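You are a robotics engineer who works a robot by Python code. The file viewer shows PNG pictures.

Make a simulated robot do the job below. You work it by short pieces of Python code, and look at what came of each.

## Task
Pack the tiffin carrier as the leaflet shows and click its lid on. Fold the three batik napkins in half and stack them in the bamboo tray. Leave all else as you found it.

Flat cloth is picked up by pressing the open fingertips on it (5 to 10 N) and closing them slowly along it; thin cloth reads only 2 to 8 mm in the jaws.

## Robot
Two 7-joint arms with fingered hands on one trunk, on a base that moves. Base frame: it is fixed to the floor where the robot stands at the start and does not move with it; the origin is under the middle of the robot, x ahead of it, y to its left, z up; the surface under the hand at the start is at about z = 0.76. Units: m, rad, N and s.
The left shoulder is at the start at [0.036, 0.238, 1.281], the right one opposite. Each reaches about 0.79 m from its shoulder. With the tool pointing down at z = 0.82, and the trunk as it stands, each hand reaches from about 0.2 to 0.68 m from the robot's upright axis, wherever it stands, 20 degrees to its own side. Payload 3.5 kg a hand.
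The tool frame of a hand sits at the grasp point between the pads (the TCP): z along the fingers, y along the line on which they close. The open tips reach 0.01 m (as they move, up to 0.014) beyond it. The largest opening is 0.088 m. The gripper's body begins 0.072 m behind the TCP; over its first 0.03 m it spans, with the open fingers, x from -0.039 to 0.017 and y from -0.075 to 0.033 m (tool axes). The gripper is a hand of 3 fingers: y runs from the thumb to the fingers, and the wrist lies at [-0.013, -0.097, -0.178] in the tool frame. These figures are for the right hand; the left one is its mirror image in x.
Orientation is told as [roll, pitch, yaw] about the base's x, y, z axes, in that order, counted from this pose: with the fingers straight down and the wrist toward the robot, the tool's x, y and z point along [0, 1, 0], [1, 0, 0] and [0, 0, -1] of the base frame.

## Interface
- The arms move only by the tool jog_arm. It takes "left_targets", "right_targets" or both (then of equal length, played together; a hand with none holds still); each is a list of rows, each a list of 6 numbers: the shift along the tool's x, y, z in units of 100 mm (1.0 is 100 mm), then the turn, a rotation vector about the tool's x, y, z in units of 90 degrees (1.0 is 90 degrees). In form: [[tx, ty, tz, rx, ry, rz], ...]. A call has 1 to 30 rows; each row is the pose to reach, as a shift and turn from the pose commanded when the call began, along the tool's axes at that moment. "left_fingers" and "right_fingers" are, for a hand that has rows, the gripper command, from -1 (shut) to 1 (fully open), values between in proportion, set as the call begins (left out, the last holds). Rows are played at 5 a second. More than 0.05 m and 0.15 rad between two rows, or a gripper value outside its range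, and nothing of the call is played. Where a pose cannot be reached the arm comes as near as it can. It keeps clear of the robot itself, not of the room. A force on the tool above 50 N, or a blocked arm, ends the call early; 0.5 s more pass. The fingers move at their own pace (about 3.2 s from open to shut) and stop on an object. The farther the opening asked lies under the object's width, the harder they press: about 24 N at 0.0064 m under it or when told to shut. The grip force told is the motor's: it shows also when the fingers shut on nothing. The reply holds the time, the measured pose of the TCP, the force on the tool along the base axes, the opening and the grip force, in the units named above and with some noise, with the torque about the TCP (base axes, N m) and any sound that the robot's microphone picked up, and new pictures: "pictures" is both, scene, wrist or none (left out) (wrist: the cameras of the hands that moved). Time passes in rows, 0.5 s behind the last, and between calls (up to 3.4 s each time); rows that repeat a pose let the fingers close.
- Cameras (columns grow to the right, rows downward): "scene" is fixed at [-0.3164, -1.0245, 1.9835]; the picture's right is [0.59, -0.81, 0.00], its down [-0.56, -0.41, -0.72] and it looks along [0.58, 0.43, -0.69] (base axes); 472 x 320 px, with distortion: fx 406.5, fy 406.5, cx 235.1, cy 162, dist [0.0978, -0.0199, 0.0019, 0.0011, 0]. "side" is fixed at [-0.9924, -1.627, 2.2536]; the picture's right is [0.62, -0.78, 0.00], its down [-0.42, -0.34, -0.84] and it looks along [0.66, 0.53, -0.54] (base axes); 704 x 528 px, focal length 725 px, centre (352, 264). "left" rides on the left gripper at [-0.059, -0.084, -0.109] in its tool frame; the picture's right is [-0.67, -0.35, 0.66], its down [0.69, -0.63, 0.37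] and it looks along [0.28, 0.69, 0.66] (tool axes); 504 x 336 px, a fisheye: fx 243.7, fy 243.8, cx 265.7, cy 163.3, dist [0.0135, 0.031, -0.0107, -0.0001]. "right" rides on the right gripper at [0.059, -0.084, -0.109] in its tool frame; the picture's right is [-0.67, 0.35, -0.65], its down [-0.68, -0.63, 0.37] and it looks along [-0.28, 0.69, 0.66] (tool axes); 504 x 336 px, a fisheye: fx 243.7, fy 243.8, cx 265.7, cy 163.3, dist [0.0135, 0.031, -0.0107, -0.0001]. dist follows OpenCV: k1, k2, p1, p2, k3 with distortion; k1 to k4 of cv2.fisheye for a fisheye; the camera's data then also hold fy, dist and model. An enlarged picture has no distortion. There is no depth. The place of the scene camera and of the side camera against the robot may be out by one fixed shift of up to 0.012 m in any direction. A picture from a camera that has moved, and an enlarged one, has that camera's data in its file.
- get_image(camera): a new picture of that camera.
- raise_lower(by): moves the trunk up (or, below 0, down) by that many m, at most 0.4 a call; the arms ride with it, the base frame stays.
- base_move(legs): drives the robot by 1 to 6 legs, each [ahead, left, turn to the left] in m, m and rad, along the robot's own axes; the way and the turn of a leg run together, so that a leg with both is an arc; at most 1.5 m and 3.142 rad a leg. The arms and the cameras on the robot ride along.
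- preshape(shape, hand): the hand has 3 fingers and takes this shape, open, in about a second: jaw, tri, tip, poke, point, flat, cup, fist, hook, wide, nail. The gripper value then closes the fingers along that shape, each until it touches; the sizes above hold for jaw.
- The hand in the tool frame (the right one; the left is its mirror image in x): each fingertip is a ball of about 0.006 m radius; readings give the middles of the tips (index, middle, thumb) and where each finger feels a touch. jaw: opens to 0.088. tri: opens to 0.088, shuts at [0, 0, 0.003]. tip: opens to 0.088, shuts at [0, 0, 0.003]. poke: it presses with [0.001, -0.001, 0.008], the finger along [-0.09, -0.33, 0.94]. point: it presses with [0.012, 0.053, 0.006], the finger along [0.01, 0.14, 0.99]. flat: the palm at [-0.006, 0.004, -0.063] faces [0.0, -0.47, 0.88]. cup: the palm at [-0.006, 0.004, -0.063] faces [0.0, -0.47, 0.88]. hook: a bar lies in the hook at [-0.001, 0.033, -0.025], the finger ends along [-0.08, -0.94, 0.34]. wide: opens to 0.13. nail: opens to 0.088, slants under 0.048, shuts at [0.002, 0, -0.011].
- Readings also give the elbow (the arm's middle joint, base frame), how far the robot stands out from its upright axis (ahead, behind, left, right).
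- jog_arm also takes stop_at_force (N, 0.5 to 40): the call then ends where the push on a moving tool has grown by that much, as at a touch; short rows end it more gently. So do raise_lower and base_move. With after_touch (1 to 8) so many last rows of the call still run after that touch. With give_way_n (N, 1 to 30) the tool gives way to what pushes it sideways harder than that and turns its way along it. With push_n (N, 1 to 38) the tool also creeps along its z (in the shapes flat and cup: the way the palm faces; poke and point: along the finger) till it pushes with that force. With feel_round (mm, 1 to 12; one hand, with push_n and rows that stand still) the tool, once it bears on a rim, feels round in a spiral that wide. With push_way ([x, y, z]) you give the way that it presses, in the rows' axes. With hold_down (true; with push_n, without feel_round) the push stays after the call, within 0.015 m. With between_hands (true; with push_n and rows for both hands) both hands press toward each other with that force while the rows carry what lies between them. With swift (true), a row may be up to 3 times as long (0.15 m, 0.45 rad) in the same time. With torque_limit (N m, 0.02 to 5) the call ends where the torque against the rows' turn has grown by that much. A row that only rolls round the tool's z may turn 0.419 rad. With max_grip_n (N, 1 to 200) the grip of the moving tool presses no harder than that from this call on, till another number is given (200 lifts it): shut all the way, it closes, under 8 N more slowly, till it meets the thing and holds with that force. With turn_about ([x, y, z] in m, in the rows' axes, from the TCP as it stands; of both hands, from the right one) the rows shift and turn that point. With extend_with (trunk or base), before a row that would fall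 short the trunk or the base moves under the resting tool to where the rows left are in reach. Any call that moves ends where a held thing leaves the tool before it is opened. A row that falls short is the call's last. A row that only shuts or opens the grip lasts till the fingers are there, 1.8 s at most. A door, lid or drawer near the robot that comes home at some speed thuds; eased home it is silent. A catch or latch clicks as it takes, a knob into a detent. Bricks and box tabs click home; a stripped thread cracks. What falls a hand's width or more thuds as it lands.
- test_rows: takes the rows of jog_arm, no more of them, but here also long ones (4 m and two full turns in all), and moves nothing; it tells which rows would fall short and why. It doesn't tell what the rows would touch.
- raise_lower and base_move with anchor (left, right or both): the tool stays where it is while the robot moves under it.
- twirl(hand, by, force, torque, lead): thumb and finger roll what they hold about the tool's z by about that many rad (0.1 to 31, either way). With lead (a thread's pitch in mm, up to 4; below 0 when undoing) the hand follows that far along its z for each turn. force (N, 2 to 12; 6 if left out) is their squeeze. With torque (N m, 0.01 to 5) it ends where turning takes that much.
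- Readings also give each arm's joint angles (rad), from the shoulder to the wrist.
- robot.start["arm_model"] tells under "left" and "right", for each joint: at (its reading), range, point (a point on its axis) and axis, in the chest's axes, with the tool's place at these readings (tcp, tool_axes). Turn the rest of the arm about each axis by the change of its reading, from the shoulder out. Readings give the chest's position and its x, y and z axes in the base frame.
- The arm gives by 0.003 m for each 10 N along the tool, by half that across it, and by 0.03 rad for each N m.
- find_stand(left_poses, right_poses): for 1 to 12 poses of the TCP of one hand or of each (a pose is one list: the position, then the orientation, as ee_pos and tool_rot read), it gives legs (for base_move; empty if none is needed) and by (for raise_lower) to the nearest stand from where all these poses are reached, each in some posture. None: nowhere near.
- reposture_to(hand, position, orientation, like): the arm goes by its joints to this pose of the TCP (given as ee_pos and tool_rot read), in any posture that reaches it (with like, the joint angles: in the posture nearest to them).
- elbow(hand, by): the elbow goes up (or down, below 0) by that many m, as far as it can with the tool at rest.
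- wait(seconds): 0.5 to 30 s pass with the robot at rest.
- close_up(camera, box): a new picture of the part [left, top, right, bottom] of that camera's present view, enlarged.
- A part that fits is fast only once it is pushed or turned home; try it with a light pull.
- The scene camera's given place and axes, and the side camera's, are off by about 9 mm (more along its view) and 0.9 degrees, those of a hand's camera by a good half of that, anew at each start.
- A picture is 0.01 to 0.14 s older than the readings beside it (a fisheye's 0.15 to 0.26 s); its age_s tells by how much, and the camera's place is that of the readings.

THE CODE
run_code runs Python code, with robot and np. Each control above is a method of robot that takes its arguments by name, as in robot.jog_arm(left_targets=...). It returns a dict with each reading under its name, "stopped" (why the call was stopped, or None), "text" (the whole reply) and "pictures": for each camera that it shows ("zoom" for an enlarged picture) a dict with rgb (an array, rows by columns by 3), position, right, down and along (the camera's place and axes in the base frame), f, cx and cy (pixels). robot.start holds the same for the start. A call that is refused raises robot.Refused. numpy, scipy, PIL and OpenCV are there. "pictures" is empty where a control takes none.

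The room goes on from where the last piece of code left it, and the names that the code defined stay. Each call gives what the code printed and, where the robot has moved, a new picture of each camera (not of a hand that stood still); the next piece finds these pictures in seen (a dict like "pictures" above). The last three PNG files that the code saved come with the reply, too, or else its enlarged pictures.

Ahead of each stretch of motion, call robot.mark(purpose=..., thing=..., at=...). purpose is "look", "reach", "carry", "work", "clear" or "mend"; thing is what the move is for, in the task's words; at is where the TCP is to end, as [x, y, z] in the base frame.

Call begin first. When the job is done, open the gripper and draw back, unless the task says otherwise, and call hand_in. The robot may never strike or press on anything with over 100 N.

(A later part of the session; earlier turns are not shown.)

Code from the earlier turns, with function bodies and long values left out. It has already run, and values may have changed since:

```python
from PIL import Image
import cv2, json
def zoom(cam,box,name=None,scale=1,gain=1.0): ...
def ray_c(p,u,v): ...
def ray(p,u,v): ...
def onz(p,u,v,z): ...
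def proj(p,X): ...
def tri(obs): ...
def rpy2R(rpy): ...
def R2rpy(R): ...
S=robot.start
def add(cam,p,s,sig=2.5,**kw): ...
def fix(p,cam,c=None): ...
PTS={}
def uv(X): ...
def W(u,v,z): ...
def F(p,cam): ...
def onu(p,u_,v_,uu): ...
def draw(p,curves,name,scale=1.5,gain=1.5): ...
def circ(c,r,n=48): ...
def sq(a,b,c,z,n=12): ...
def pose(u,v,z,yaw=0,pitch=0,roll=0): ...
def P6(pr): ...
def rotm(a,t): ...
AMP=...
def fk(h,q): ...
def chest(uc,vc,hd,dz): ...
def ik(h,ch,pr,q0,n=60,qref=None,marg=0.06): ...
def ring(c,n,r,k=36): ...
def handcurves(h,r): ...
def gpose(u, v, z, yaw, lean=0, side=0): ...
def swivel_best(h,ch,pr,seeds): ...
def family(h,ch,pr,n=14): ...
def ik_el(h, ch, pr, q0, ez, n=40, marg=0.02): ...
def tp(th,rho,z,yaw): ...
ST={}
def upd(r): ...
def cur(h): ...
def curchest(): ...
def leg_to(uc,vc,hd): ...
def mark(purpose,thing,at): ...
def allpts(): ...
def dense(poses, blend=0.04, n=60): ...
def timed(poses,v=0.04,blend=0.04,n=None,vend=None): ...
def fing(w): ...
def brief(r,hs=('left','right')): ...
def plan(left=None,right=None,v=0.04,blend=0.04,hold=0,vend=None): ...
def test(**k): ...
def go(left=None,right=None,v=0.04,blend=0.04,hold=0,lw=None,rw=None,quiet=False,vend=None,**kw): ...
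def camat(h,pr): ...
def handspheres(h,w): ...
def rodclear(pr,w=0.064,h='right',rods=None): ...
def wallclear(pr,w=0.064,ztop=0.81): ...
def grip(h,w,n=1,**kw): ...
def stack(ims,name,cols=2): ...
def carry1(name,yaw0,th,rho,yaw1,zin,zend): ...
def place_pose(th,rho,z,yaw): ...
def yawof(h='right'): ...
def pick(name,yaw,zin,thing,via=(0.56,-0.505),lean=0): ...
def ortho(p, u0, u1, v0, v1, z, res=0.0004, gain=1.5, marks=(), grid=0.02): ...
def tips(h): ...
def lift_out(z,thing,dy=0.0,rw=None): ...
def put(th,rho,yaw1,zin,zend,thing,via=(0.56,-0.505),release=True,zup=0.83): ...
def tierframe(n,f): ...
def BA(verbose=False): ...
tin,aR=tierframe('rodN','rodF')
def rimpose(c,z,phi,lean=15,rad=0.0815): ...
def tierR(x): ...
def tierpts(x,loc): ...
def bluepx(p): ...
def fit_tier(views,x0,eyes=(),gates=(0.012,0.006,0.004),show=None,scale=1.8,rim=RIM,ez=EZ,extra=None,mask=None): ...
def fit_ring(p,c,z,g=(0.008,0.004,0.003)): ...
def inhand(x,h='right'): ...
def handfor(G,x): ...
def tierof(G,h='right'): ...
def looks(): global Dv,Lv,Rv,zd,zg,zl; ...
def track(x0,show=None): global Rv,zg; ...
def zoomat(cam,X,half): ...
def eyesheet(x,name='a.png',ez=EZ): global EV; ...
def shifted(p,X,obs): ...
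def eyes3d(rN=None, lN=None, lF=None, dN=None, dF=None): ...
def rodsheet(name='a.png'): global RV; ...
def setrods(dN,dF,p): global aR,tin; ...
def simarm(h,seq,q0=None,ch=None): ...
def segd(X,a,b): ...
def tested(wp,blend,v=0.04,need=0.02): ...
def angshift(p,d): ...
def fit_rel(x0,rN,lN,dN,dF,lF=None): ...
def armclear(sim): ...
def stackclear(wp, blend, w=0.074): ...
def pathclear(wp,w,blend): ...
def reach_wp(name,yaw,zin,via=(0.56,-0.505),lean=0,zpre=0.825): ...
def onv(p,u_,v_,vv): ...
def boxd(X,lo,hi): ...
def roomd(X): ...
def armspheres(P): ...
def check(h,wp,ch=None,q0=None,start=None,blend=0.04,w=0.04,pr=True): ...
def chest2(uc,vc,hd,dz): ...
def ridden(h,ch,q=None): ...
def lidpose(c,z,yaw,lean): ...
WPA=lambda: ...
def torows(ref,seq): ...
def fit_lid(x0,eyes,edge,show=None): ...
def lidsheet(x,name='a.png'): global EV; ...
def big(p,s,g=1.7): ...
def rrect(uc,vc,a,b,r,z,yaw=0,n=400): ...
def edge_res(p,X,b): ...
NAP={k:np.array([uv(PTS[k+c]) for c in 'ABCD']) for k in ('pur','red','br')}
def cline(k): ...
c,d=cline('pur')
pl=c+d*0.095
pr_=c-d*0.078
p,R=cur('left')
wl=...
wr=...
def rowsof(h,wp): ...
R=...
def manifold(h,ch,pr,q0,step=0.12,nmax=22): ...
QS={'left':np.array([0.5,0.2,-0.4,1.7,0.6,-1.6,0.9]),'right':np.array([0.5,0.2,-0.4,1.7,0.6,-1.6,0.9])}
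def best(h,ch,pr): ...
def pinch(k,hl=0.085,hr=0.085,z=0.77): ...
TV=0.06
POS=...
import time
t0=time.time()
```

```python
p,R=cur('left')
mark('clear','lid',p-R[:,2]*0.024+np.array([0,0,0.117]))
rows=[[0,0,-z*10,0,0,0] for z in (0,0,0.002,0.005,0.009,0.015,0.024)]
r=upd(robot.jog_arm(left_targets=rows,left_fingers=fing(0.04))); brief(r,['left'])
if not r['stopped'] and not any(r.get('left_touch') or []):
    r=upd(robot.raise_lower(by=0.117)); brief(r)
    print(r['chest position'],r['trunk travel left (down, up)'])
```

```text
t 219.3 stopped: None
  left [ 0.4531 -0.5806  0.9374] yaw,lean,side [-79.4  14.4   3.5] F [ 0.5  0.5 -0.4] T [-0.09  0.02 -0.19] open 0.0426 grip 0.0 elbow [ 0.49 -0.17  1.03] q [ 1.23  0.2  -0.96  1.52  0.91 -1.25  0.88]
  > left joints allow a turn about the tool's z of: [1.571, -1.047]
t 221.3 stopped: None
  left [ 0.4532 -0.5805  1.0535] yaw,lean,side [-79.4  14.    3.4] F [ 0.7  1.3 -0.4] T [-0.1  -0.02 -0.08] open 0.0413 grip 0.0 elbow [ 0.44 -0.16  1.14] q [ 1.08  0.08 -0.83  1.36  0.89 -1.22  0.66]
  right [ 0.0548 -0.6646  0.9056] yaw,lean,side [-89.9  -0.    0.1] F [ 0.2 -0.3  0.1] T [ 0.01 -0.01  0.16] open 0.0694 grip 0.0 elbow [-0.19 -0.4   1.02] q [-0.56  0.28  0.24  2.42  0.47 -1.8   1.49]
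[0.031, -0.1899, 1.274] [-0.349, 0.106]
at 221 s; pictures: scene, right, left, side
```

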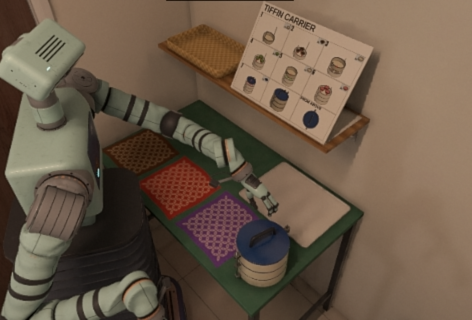

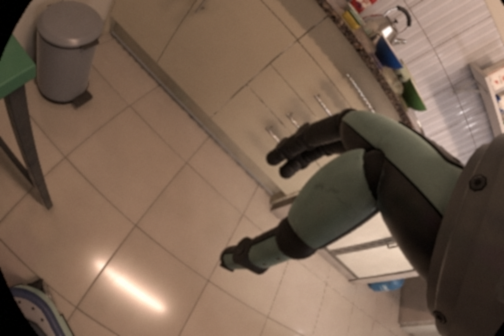

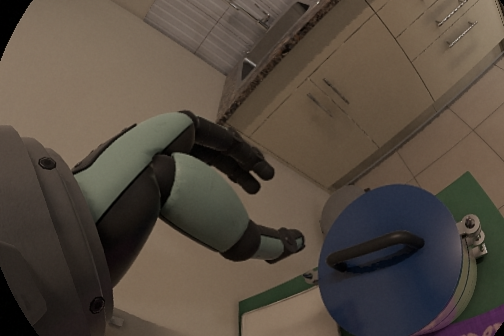

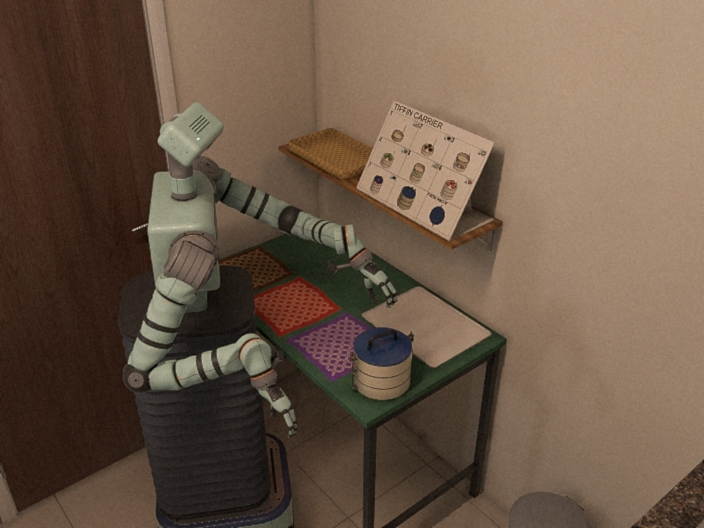

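```python
ps=zoomat('scene',[W(0.463,-0.37,0.761)],52)
pd=zoomat('side',[W(0.463,-0.37,0.761)],58)
mk=[(*NAP['pur'][i][:2],0.003) for i in range(4)]+[(tin[0],tin[1],0.085)]
o1=ortho(ps,0.30,0.62,-0.56,-0.21,0.761,0.0005,1.8,mk); o2=ortho(pd,0.30,0.62,-0.56,-0.21,0.761,0.0005,1.8,mk)
Image.fromarray(np.hstack([o1,o2])).save('a.png')
PL,PR=pinch('pur',0.092,0.078,0.772)
up=lambda pr,dz:(pr[0]+np.array([0,0,dz]),pr[1])
wl=[gpose(0.46,-0.42,1.0,-40,7,2),gpose(0.463,-0.30,0.90,-8,1),up(PL,0.05),PL]
wr=[gpose(0.20,-0.66,0.90,-60),gpose(0.33,-0.50,0.93,-25),gpose(0.45,-0.44,0.87,-3),up(PR,0.04),PR]
check('left',wl); check('right',wr)
wr2=[gpose(0.17,-0.62,0.86,-65),gpose(0.29,-0.46,0.84,-30),gpose(0.42,-0.43,0.82,-3),up(PR,0.025),PR]
check('right',wr2)
print(robot.test_rows(left_targets=rowsof('left',wl),right_targets=rowsof('right',wr[1:]))['text'])
```

```text
left arm {} hand {'table': 0.002} err 0.0001 margin 0.48(j2) |q6|min 1.24 q [ 0.25  0.25 -0.88  1.6   0.21 -1.75  2.  ] elbow [0.32 0.02 0.99]
right arm {'tiffin': 0.014} hand {'table': 0.002, 'tiffin': -0.003} err 0.0001 margin 0.11(j4) |q6|min 0.98 q [ 0.41  0.25 -0.74  1.35  0.5  -0.98  0.6 ] elbow [ 0.09 -0.51  1.01]
right arm {'tiffin': 0.014} hand {'table': 0.002, 'tiffin': -0.001} err 0.0001 margin 0.11(j4) |q6|min 0.97 q [ 0.43  0.27 -0.77  1.35  0.51 -0.97  0.63] elbow [ 0.09 -0.52  1.01]
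every row is in reach
left fingertips at the last pose, as now bent (base frame): [[0.421, -0.383, 0.768], [0.424, -0.368, 0.768], [0.37, -0.366, 0.768]]
right fingertips at the last pose, as now bent (base frame): [[0.399, -0.539, 0.769], [0.396, -0.553, 0.77], [0.319, -0.526, 0.77]]
at 221 s; pictures: scene, side, a.png
```

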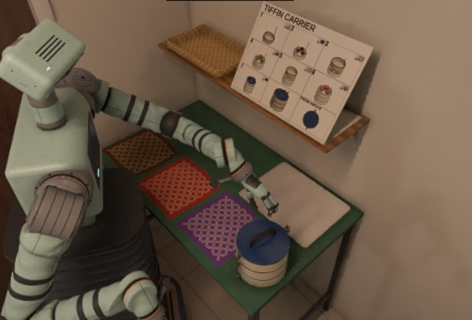

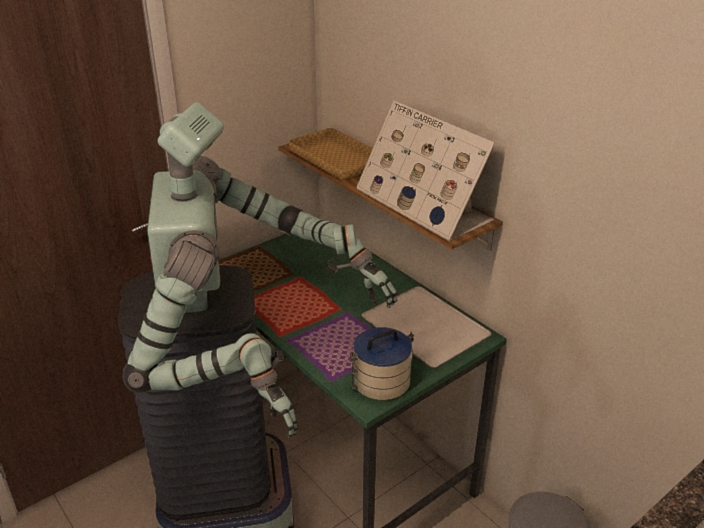

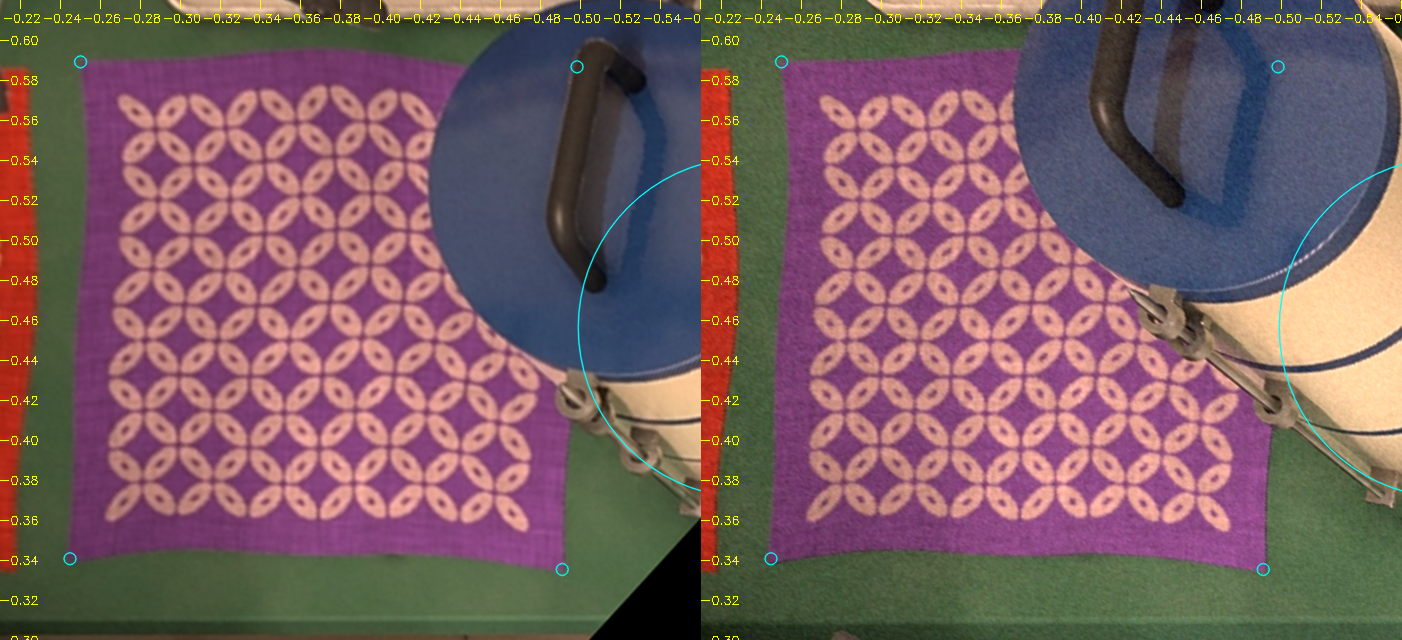

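```python
def seqs(left,right,v=0.04,blend=0.04,vend=None,sl=None,sr=None):
    sl=sl or cur('left'); sr=sr or cur('right')
    N=max(len(timed([s]+w,v,blend,vend=vend)) for s,w in ((sl,left),(sr,right)))
    return timed([sl]+left,v,blend,N,vend=vend),timed([sr]+right,v,blend,N,vend=vend)
def tind(X):
    d=np.hypot(np.maximum(np.hypot(X[:,0]-tin[0],X[:,1]-tin[1])-0.086,0),np.maximum(X[:,2]-0.90,0))
    for k in ('rodN','rodF'):
        t=uv(PTS[k]); d=np.minimum(d,np.hypot(np.maximum(np.hypot(X[:,0]-t[0],X[:,1]-t[1])-0.012,0),np.maximum(X[:,2]-0.915,0)))
    return np.minimum(d,boxd(X,[tin[0]-0.055,tin[1]-0.015,0.9],[tin[0]+0.055,tin[1]+0.015,0.942]))
def trayd(X):
    C=uv(rrect(0.7945,0.0603,0.096,0.162,0.02,1.195,0.0055,200)); d=np.linalg.norm(X[:,None,:2]-C[None,:,:2],axis=2).min(1)
    return np.hypot(np.maximum(d-0.002,0),np.maximum(X[:,2]-1.195,0))+np.maximum(1.16-X[:,2],0)
def pair(left,right,w=0.04,**k):
    A,B=seqs(left,right,**k); hl=handspheres('left',w); hr=handspheres('right',w); out=[]
    for a,b in zip(A,B):
        Xl=uv(a[0]+hl[:,:3]@a[1].T); Xr=uv(b[0]+hr[:,:3]@b[1].T)
        out.append([(np.linalg.norm(Xl[:,None]-Xr[None],axis=2)-hl[:,3][:,None]-hr[:,3][None]).min(),min((tind(Xl)-hl[:,3]).min(),(tind(Xr)-hr[:,3]).min()),min((trayd(Xl)-hl[:,3]).min(),(trayd(Xr)-hr[:,3]).min())])
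    out=np.array(out); print(len(A),'rows; min gap hands,tiffin,tray',out.min(0).round(3),'at rows',out.argmin(0))
PL=gpose(0.466,-0.277,0.7745,-0.9); PR=gpose(0.4635,-0.449,0.7745,-0.9)
wl=[gpose(0.46,-0.40,1.0,-38,7,2),gpose(0.465,-0.28,0.89,-6,1),up(PL,0.05),PL]
wr=[gpose(0.19,-0.63,0.89,-62),gpose(0.31,-0.47,0.88,-28),gpose(0.44,-0.445,0.84,-3),up(PR,0.035),PR]
check('left',wl); check('right',wr); pair(wl,wr)
test(left=wl,right=wr)
```

```text
left arm {} hand {'table': 0.004} err 0.0001 margin 0.48(j2) |q6|min 1.24 q [ 0.24  0.26 -0.88  1.61  0.22 -1.75  2.  ] elbow [0.32 0.02 0.99]
right arm {'tiffin': 0.015} hand {'table': 0.004, 'tiffin': -0.002} err 0.0001 margin 0.10(j4) |q6|min 0.98 q [ 0.43  0.26 -0.75  1.35  0.51 -0.98  0.62] elbow [ 0.09 -0.52  1.01]
18 rows; min gap hands,tiffin,tray [0.012 0.012 0.361] at rows [13 17  7]
18 rows; every row is in reach
left fingertips at the last pose, as now bent (base frame): [[0.423, -0.381, 0.77], [0.426, -0.366, 0.77], [0.372, -0.364, 0.77]]
right fingertips at the last pose, as now bent (base frame): [[0.401, -0.539, 0.772], [0.398, -0.553, 0.773], [0.321, -0.526, 0.773]]
at 221 s; pictures: scene, side
```

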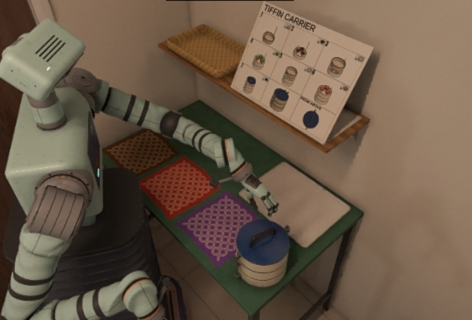

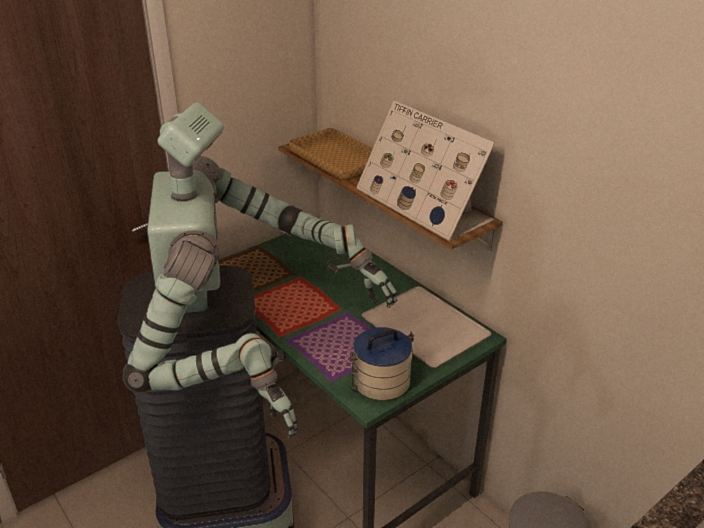

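```python
PL=gpose(0.466,-0.272,0.776,-0.9); PR=gpose(0.4635,-0.449,0.776,-0.9)
wl=[gpose(0.46,-0.40,1.0,-38,7,2),gpose(0.465,-0.275,0.89,-6,1),up(PL,0.05),PL]
wr=[gpose(0.19,-0.63,0.89,-62),gpose(0.31,-0.47,0.88,-28),gpose(0.44,-0.445,0.84,-3),up(PR,0.035),PR]
mark('reach','purple batik napkin',PR[0])
r=go(left=wl,right=wr,v=0.036,vend=0.005,lw=0.04,rw=0.04)
def show2(name='a.png',g=1.6,s=1.4):
    ims=[cv2.resize(np.clip(robot.get_image(camera=h)['pictures'][h]['rgb']*g,0,255).astype(np.uint8),None,fx=s,fy=s,interpolation=cv2.INTER_CUBIC) for h in ('left','right')]
    Image.fromarray(np.hstack(ims)).save(name)
print(r['left_fingertips'],r['right_fingertips'])
z1=zoom('side',[280,260,420,400],'b.png',gain=1.5)
```

```text
t 226.2 stopped: None
  left [ 0.4669 -0.2739  0.7752] yaw,lean,side [-1.   0.3 -0.3] F [0.4 0.2 0.8] T [0.06 0.09 0.04] open 0.0412 grip 0.0 elbow [0.34 0.02 1.  ] q [ 0.3   0.33 -0.97  1.64  0.3  -1.79  2.11]
  right [ 0.4643 -0.4479  0.7772] yaw,lean,side [-0.8 -0.  -0.4] F [ 1.8 -0.5  1.2] T [-0.02  0.34  0.31] open 0.0392 grip 0.1 elbow [ 0.09 -0.52  1.01] q [ 0.42  0.26 -0.74  1.38  0.5  -1.01  0.62]
  > left joints allow a turn about the tool's z of: [6.283, -0.698]
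  > right joints allow a turn about the tool's z of: [0.698, -1.571]
[[-0.0055, 0.0262, 0.0027], [0.0106, 0.0261, 0.003], [-0.0002, -0.0271, 0.0031]] [[0.0055, 0.0259, 0.0038], [-0.0082, 0.0263, 0.0032], [0.0005, -0.0266, 0.0021]]
at 226 s; pictures: scene, right, left, side, b.png
```

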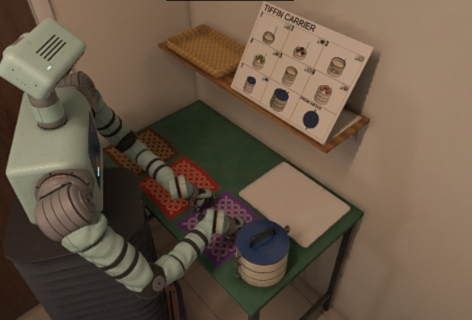

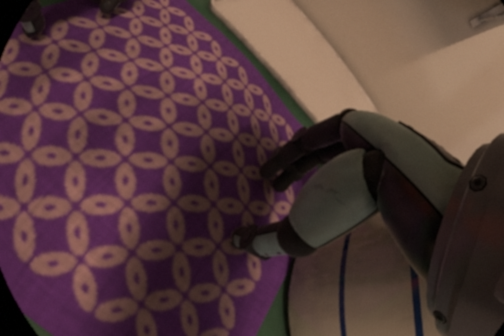

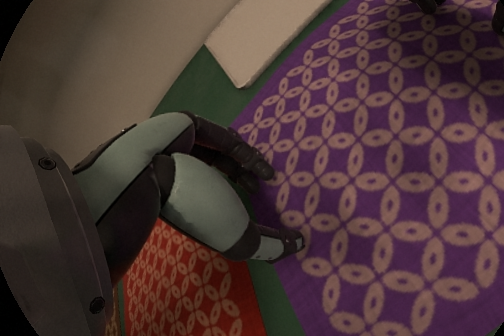

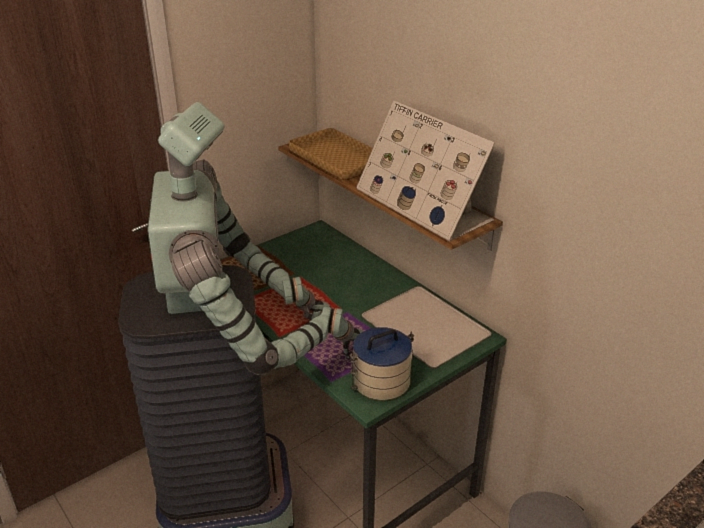

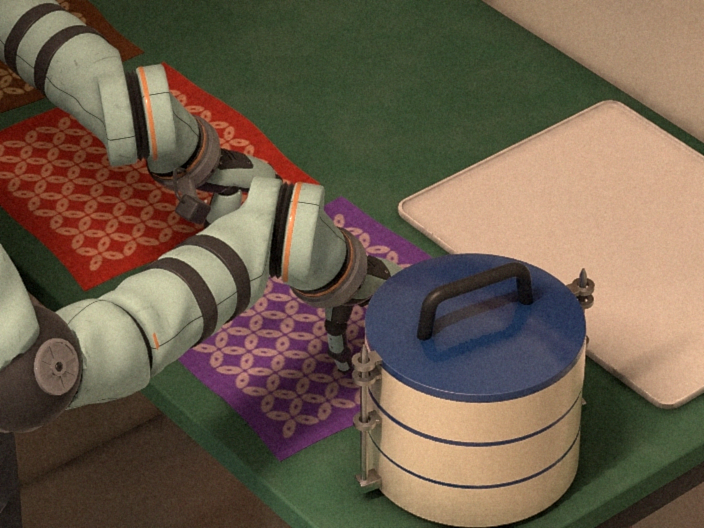

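```python
def tipsw(h):
    p,R=cur(h); return uv(p+np.array(ST[h+'_fingertips'])@R.T)
def wortho(u0,u1,v0,v1,z,res=0.0005,g=1.8,name='a.png',extra=()):
    mk=[(t[0],t[1],0.005) for h in ('left','right') for t in tipsw(h)]+list(extra)
    ims=[ortho(F(robot.get_image(camera=h)['pictures'][h],h),u0,u1,v0,v1,z,res,g,mk,grid=0.04) for h in ('left','right')]
    Image.fromarray(np.hstack(ims)).save(name)
wortho(0.30,0.62,-0.56,-0.21,0.761)
print(tipsw('left'),tipsw('right'))
p=zoom('right',[220,200,356,336],'b.png',gain=2.2)
```

```text
[[ 0.493  -0.2799  0.7727]
 [ 0.4932 -0.2638  0.7723]
 [ 0.4398 -0.2737  0.772 ]] [[ 0.4902 -0.4427  0.7734]
 [ 0.4904 -0.4564  0.7741]
 [ 0.4377 -0.447   0.7751]]
at 226 s; pictures: a.png, b.png
```

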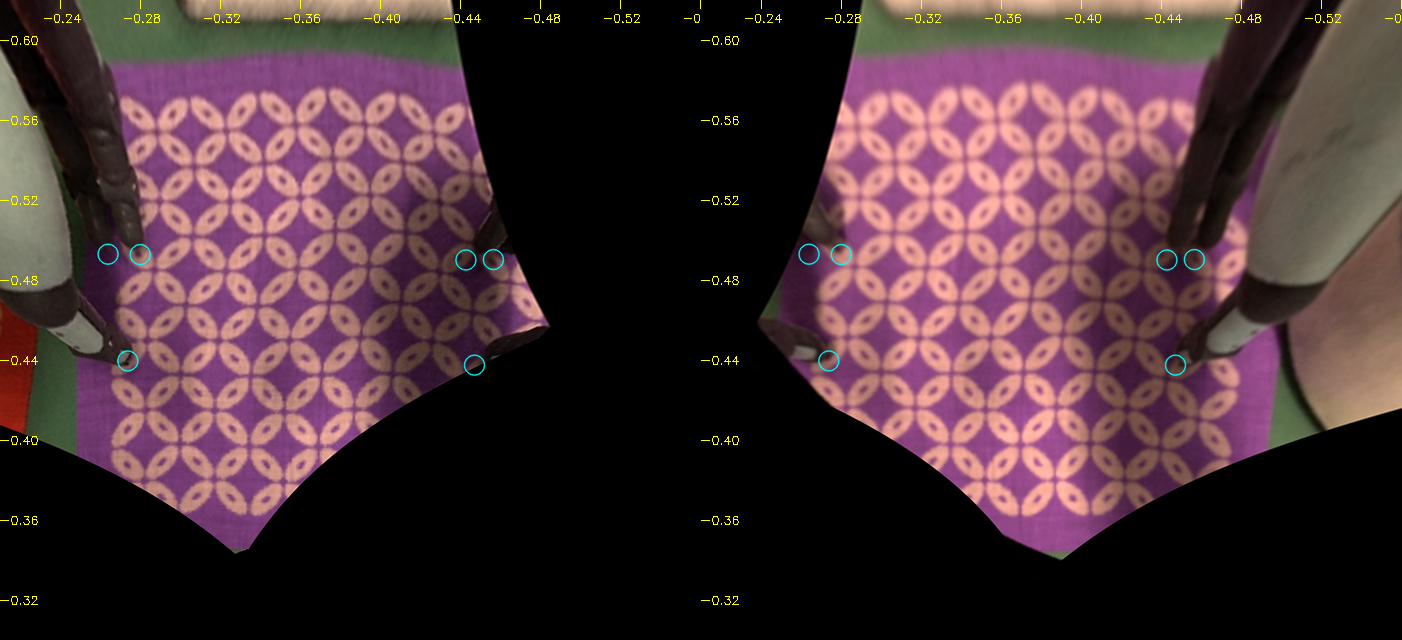

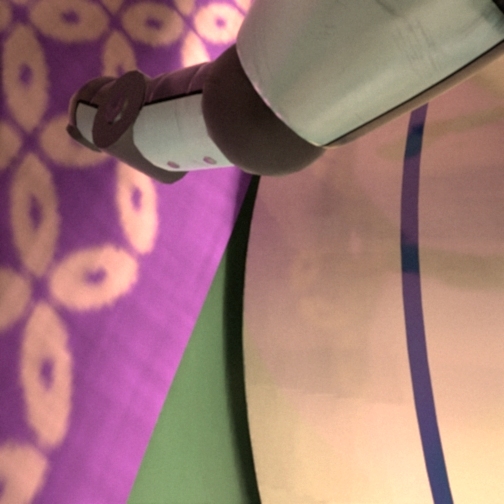

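```python
mark('work','purple batik napkin',W(0.4635,-0.449,0.771))
Z6=[0]*6
r=upd(robot.jog_arm(left_targets=[Z6]*4,right_targets=[Z6]*4,push_n=7)); brief(r)
print(tipsw('left'),tipsw('right'))
```

```text
t 227.5 stopped: None
  left [ 0.467  -0.2746  0.7696] yaw,lean,side [-1.   0.2 -0.3] F [-0.4 -0.5  6.5] T [0.2  0.11 0.1 ] open 0.0413 grip 0.1 elbow [0.34 0.02 1.  ] q [ 0.3   0.32 -0.98  1.62  0.3  -1.76  2.11]
  right [ 0.4639 -0.4482  0.7717] yaw,lean,side [-0.8 -0.  -0.4] F [-0.3 -0.5  1.4] T [0.1  0.   0.05] open 0.0392 grip 0.1 elbow [ 0.09 -0.52  1.01] q [ 0.42  0.25 -0.75  1.35  0.49 -0.99  0.62]
  > left_mean force: [-0.22, -0.55, 2.75]
  > right_mean force: [0.15, -0.95, 0.95]
  > left joints allow a turn about the tool's z of: [6.283, -0.698]
  > right joints allow a turn about the tool's z of: [0.698, -1.571]
[[ 0.4931 -0.2806  0.767 ]
 [ 0.4933 -0.2645  0.7667]
 [ 0.44   -0.2745  0.7679]] [[ 0.4899 -0.4431  0.7679]
 [ 0.4901 -0.4568  0.7686]
 [ 0.4373 -0.4474  0.7696]]
at 228 s; pictures: scene, right, left, side
```

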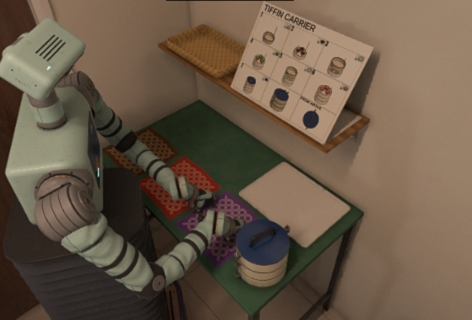

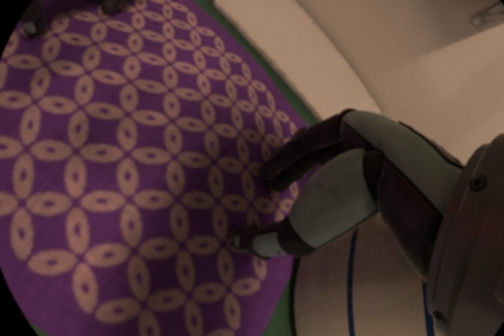

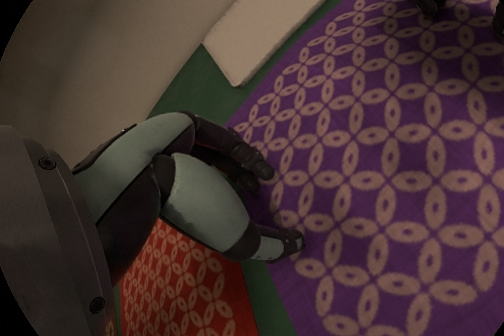

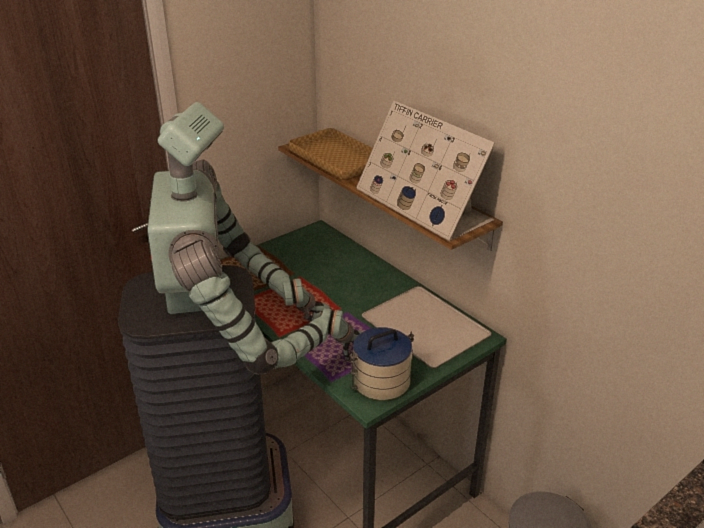

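```python
r=upd(robot.jog_arm(left_targets=[Z6]*4,right_targets=[Z6]*4,push_n=7.5)); brief(r)
print(tipsw('left'),tipsw('right'))
print(r['left_fingertips'],r['right_fingertips'])
```

```text
t 228.5 stopped: None
  left [ 0.4671 -0.2745  0.7697] yaw,lean,side [-1.   0.5 -0.3] F [-0.4 -0.6 10. ] T [0.26 0.04 0.07] open 0.0405 grip 0.0 elbow [0.34 0.02 1.  ] q [ 0.3   0.32 -0.98  1.62  0.29 -1.76  2.11]
  right [ 0.4642 -0.4482  0.7695] yaw,lean,side [-0.8  0.2 -0.4] F [ 1.5 -0.4  6.1] T [-0.07  0.24  0.06] open 0.0396 grip 0.0 elbow [ 0.09 -0.51  1.01] q [ 0.42  0.25 -0.75  1.34  0.48 -0.97  0.61]
  > left_mean force: [-0.43, -0.6, 7.36]
  > right_mean force: [0.96, -0.37, 3.54]
  > left joints allow a turn about the tool's z of: [6.283, -0.698]
  > right joints allow a turn about the tool's z of: [0.698, -1.396]
[[ 0.4932 -0.2805  0.7673]
 [ 0.4936 -0.2662  0.7669]
 [ 0.4401 -0.2744  0.7679]] [[ 0.4907 -0.4435  0.7669]
 [ 0.4904 -0.4568  0.7664]
 [ 0.4376 -0.4473  0.7673]]
[[-0.0055, 0.0262, 0.0027], [0.0088, 0.0263, 0.003], [-0.0004, -0.027, 0.0016]] [[0.0051, 0.0264, 0.0026], [-0.0082, 0.0263, 0.0032], [0.0005, -0.0266, 0.0021]]
at 229 s; pictures: scene, side
```

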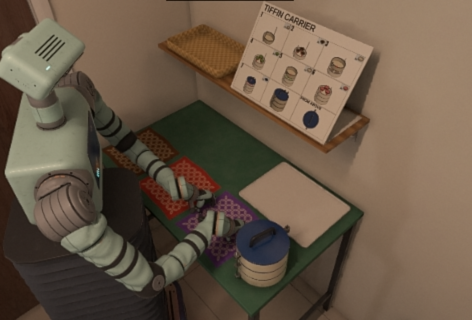

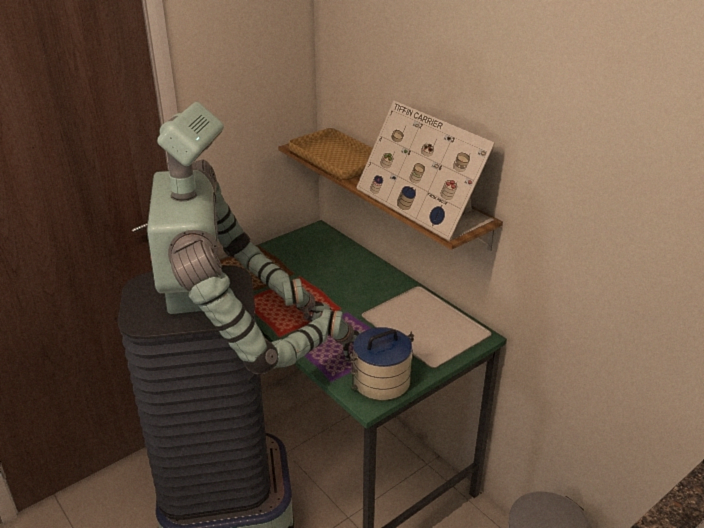

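```python
r=upd(robot.jog_arm(left_targets=[Z6]*9,right_targets=[Z6]*9,left_fingers=-1,right_fingers=-1,push_n=7.5,max_grip_n=12)); brief(r)
print(tipsw('left'),tipsw('right'))
show2('a.png')
z1=zoom('side',[280,280,400,400],'b.png',gain=1.5)
```

```text
t 231.6 stopped: stopped in row 1 (right hand): the held thing left the tool; the commanded pose is now the measured one
  left [ 0.4674 -0.273   0.7686] yaw,lean,side [-1.   0.6 -0.3] F [0.4 1.  2.3] T [-0.02  0.09 -0.01] open 0.0062 grip 12.1 elbow [0.34 0.02 1.  ] q [ 0.3   0.33 -0.98  1.62  0.29 -1.76  2.11]
  right [ 0.4651 -0.4476  0.7693] yaw,lean,side [-0.9  0.3 -0.2] F [-0.9 -1.8  3.8] T [0.13 0.08 0.09] open 0.001 grip 0.0 elbow [ 0.09 -0.51  1.01] q [ 0.42  0.25 -0.75  1.34  0.49 -0.97  0.61]
  > left joints allow a turn about the tool's z of: [6.283, -0.698]
  > right joints allow a turn about the tool's z of: [0.698, -1.396]
  > stopped in row 1 (right hand): the held thing left the tool; the commanded pose is now the measured one
[[ 0.4655 -0.2811  0.7661]
 [ 0.4785 -0.2644  0.7669]
 [ 0.4622 -0.2726  0.7683]] [[ 0.4811 -0.4429  0.7666]
 [ 0.4621 -0.4566  0.7663]
 [ 0.4614 -0.4469  0.7672]]
at 232 s; pictures: scene, right, left, side, a.png, b.png
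```

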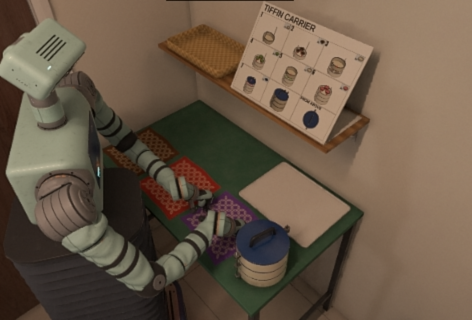

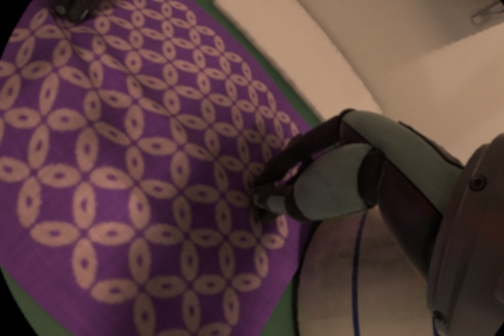

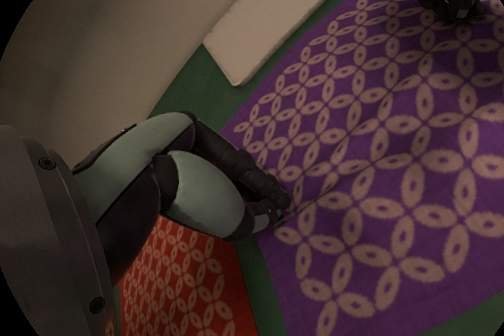

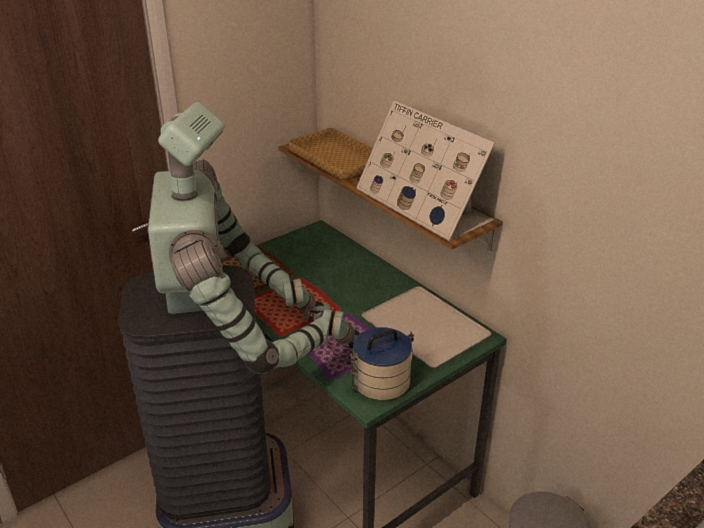

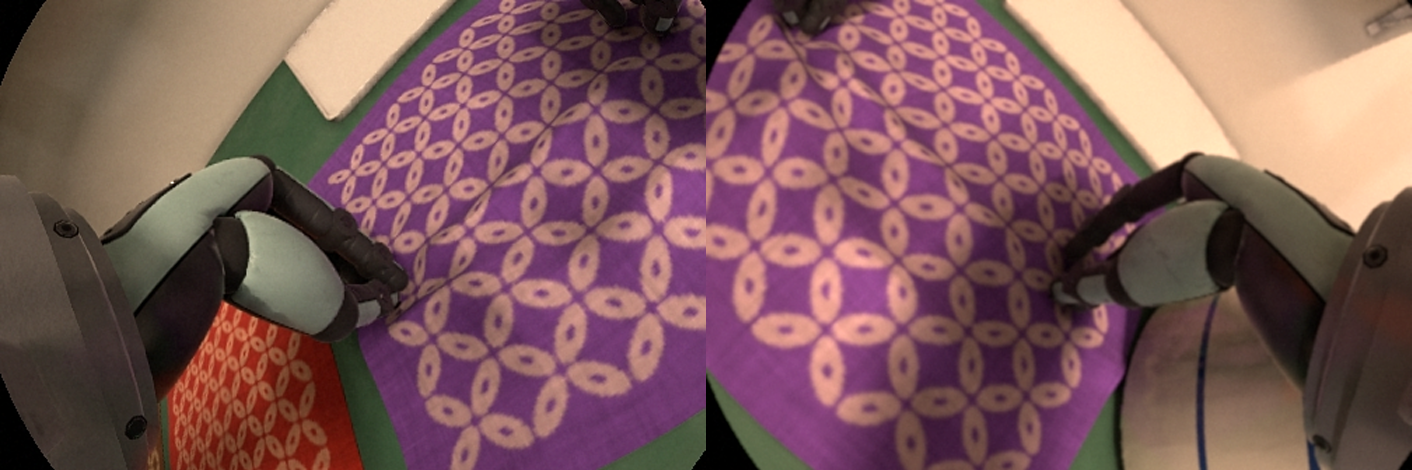

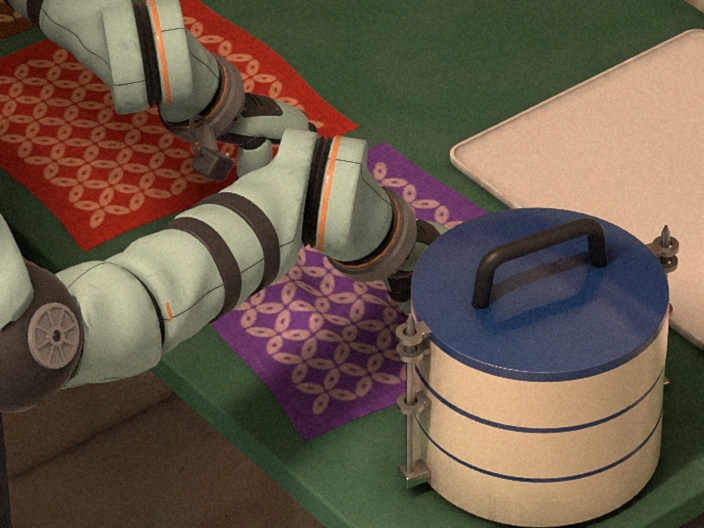

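```python
def z4(h,box,g=2.0): 
    p=zoom(h,box); return np.clip(p['rgb']*g,0,255).astype(np.uint8)
ims=[z4('left',[220,140,340,260]),z4('right',[200,140,320,260]),z4('right',[30,0,130,100]),z4('left',[404,0,504,100])]
Image.fromarray(np.vstack([np.hstack(ims[:2]),np.hstack(ims[2:])])).save('b.png')
wortho(0.30,0.62,-0.56,-0.21,0.761)
print(r['text'])
```

```text
time: 231.6
left_ee_pos: [0.4004, -0.3642, 0.7686]
left_tool_rot: [-0.005, -0.011, -0.227]
left_contact_force: [0.6, 0.9, 2.3]
left_wrist_torque: [0.0, 0.09, -0.01]
left_opening: 0.0062
left_grasp_force: 12.1
left_shape: jaw
left_fingertips: [[-0.0081, -0.0018, 0.0025], [0.0088, 0.011, 0.0018], [0.0003, -0.0052, 0.0002]]
left_joint angles: [0.3, 0.326, -0.977, 1.616, 0.286, -1.759, 2.112]
left_elbow: [0.341, -0.047, 0.996]
right_ee_pos: [0.3619, -0.5345, 0.7693]
right_tool_rot: [-0.003, -0.005, -0.225]
right_contact_force: [-1.3, -1.6, 3.8]
right_wrist_torque: [0.14, 0.05, 0.09]
right_opening: 0.001
right_grasp_force: 0.0
right_shape: jaw
right_fingertips: [[0.0049, 0.0159, 0.0028], [-0.0091, -0.0029, 0.003], [0.0006, -0.0037, 0.0021]]
right_joint angles: [0.421, 0.248, -0.75, 1.335, 0.487, -0.967, 0.611]
right_elbow: [-0.018, -0.522, 1.008]
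left joints allow a turn about the tool's z of: [6.283, -0.698]
right joints allow a turn about the tool's z of: [0.698, -1.396]
trunk travel left (down, up): [-0.349, 0.105]
robot x, y, heading: [0.044, -0.1989, -0.707]
stands out: [0.5, 0.26, 0.38, 0.36]
chest position: [0.0316, -0.1884, 1.2742]
chest axes: [[0.7561, -0.6537, -0.0316], [0.654, 0.7565, 0.0003], [0.0238, -0.0209, 0.9995]]
stopped in row 1 (right hand): the held thing left the tool; the commanded pose is now the measured one
at 232 s; pictures: b.png, a.png
```

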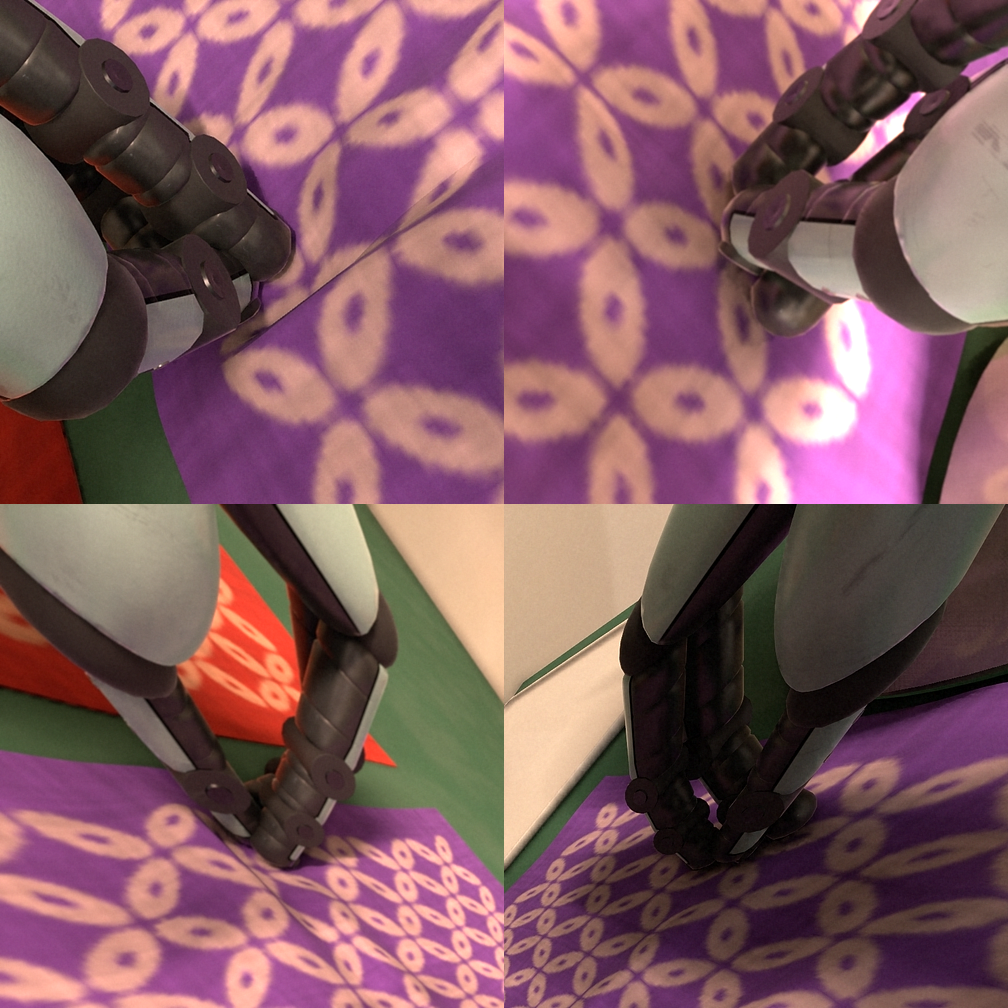

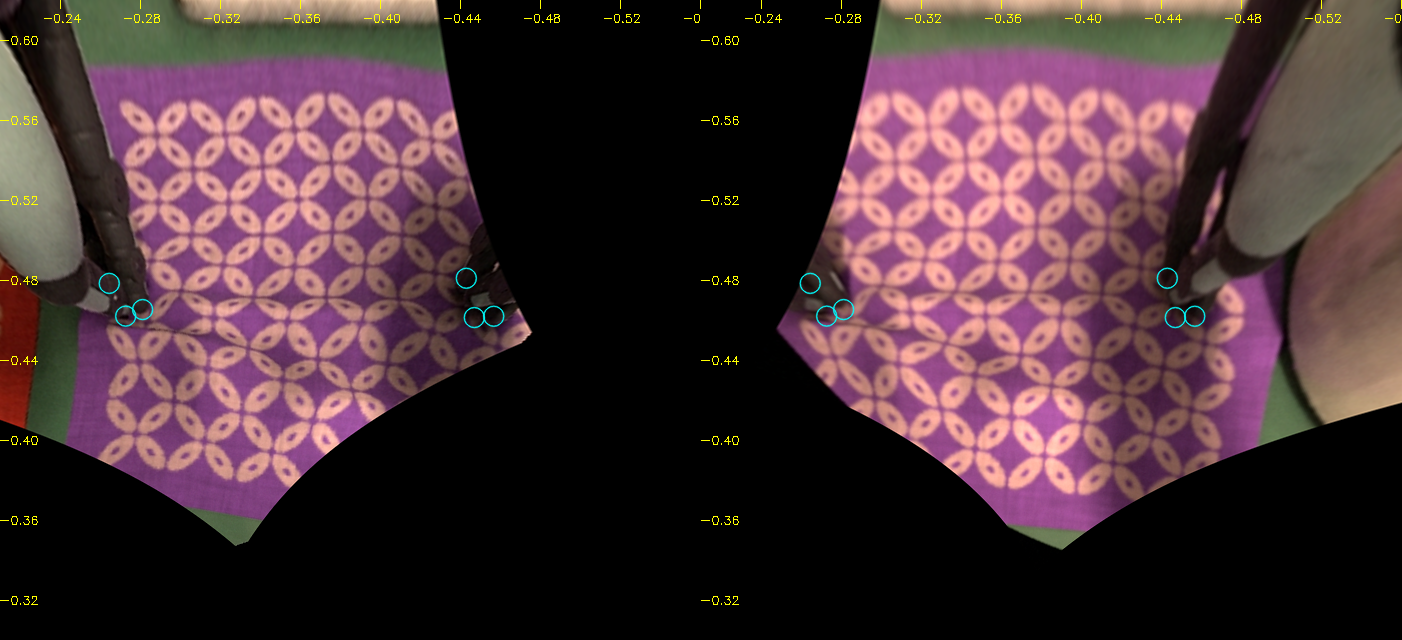

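```python
mark('work','purple batik napkin',cur('right')[0]+np.array([0,0,0.02]))
r=go(left=[up(cur('left'),0.02)],right=[up(cur('right'),0.02)],v=0.006,lw=0,rw=0)
print(r['left_fingertips'],r['right_fingertips'])
def pinchsheet(name='b.png'):
    ims=[z4('left',[210,130,350,270]),z4('right',[190,130,330,270]),z4('right',[10,0,150,140]),z4('left',[364,0,504,140])]
    Image.fromarray(np.vstack([np.hstack(ims[:2]),np.hstack(ims[2:])])).save(name)
pinchsheet()
```

```text
t 233.7 stopped: None
  left [ 0.4675 -0.2736  0.7883] yaw,lean,side [-1.   0.5 -0.3] F [ 0.3 -0.1 -0.7] T [ 0.06  0.06 -0.1 ] open 0.0 grip 12.0 elbow [0.34 0.03 1.  ] q [ 0.28  0.32 -0.94  1.69  0.31 -1.83  2.09]
  right [ 0.4659 -0.4487  0.7877] yaw,lean,side [-0.9  0.2 -0.2] F [ 0.2 -0.8 -1. ] T [-0.05  0.09  0.04] open 0.0004 grip 3.2 elbow [ 0.09 -0.52  1.01] q [ 0.42  0.26 -0.73  1.41  0.52 -1.05  0.63]
  > left joints allow a turn about the tool's z of: [6.283, -0.698]
  > right joints allow a turn about the tool's z of: [0.698, -1.571]
[[-0.006, -0.0037, 0.0008], [0.009, 0.0063, 0.0022], [0.0021, -0.0002, 0.0002]] [[0.0051, 0.0144, 0.004], [-0.0087, -0.0007, 0.0015], [0.0007, 0.0029, -0.0006]]
at 234 s; pictures: scene, right, left, side, b.png
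```

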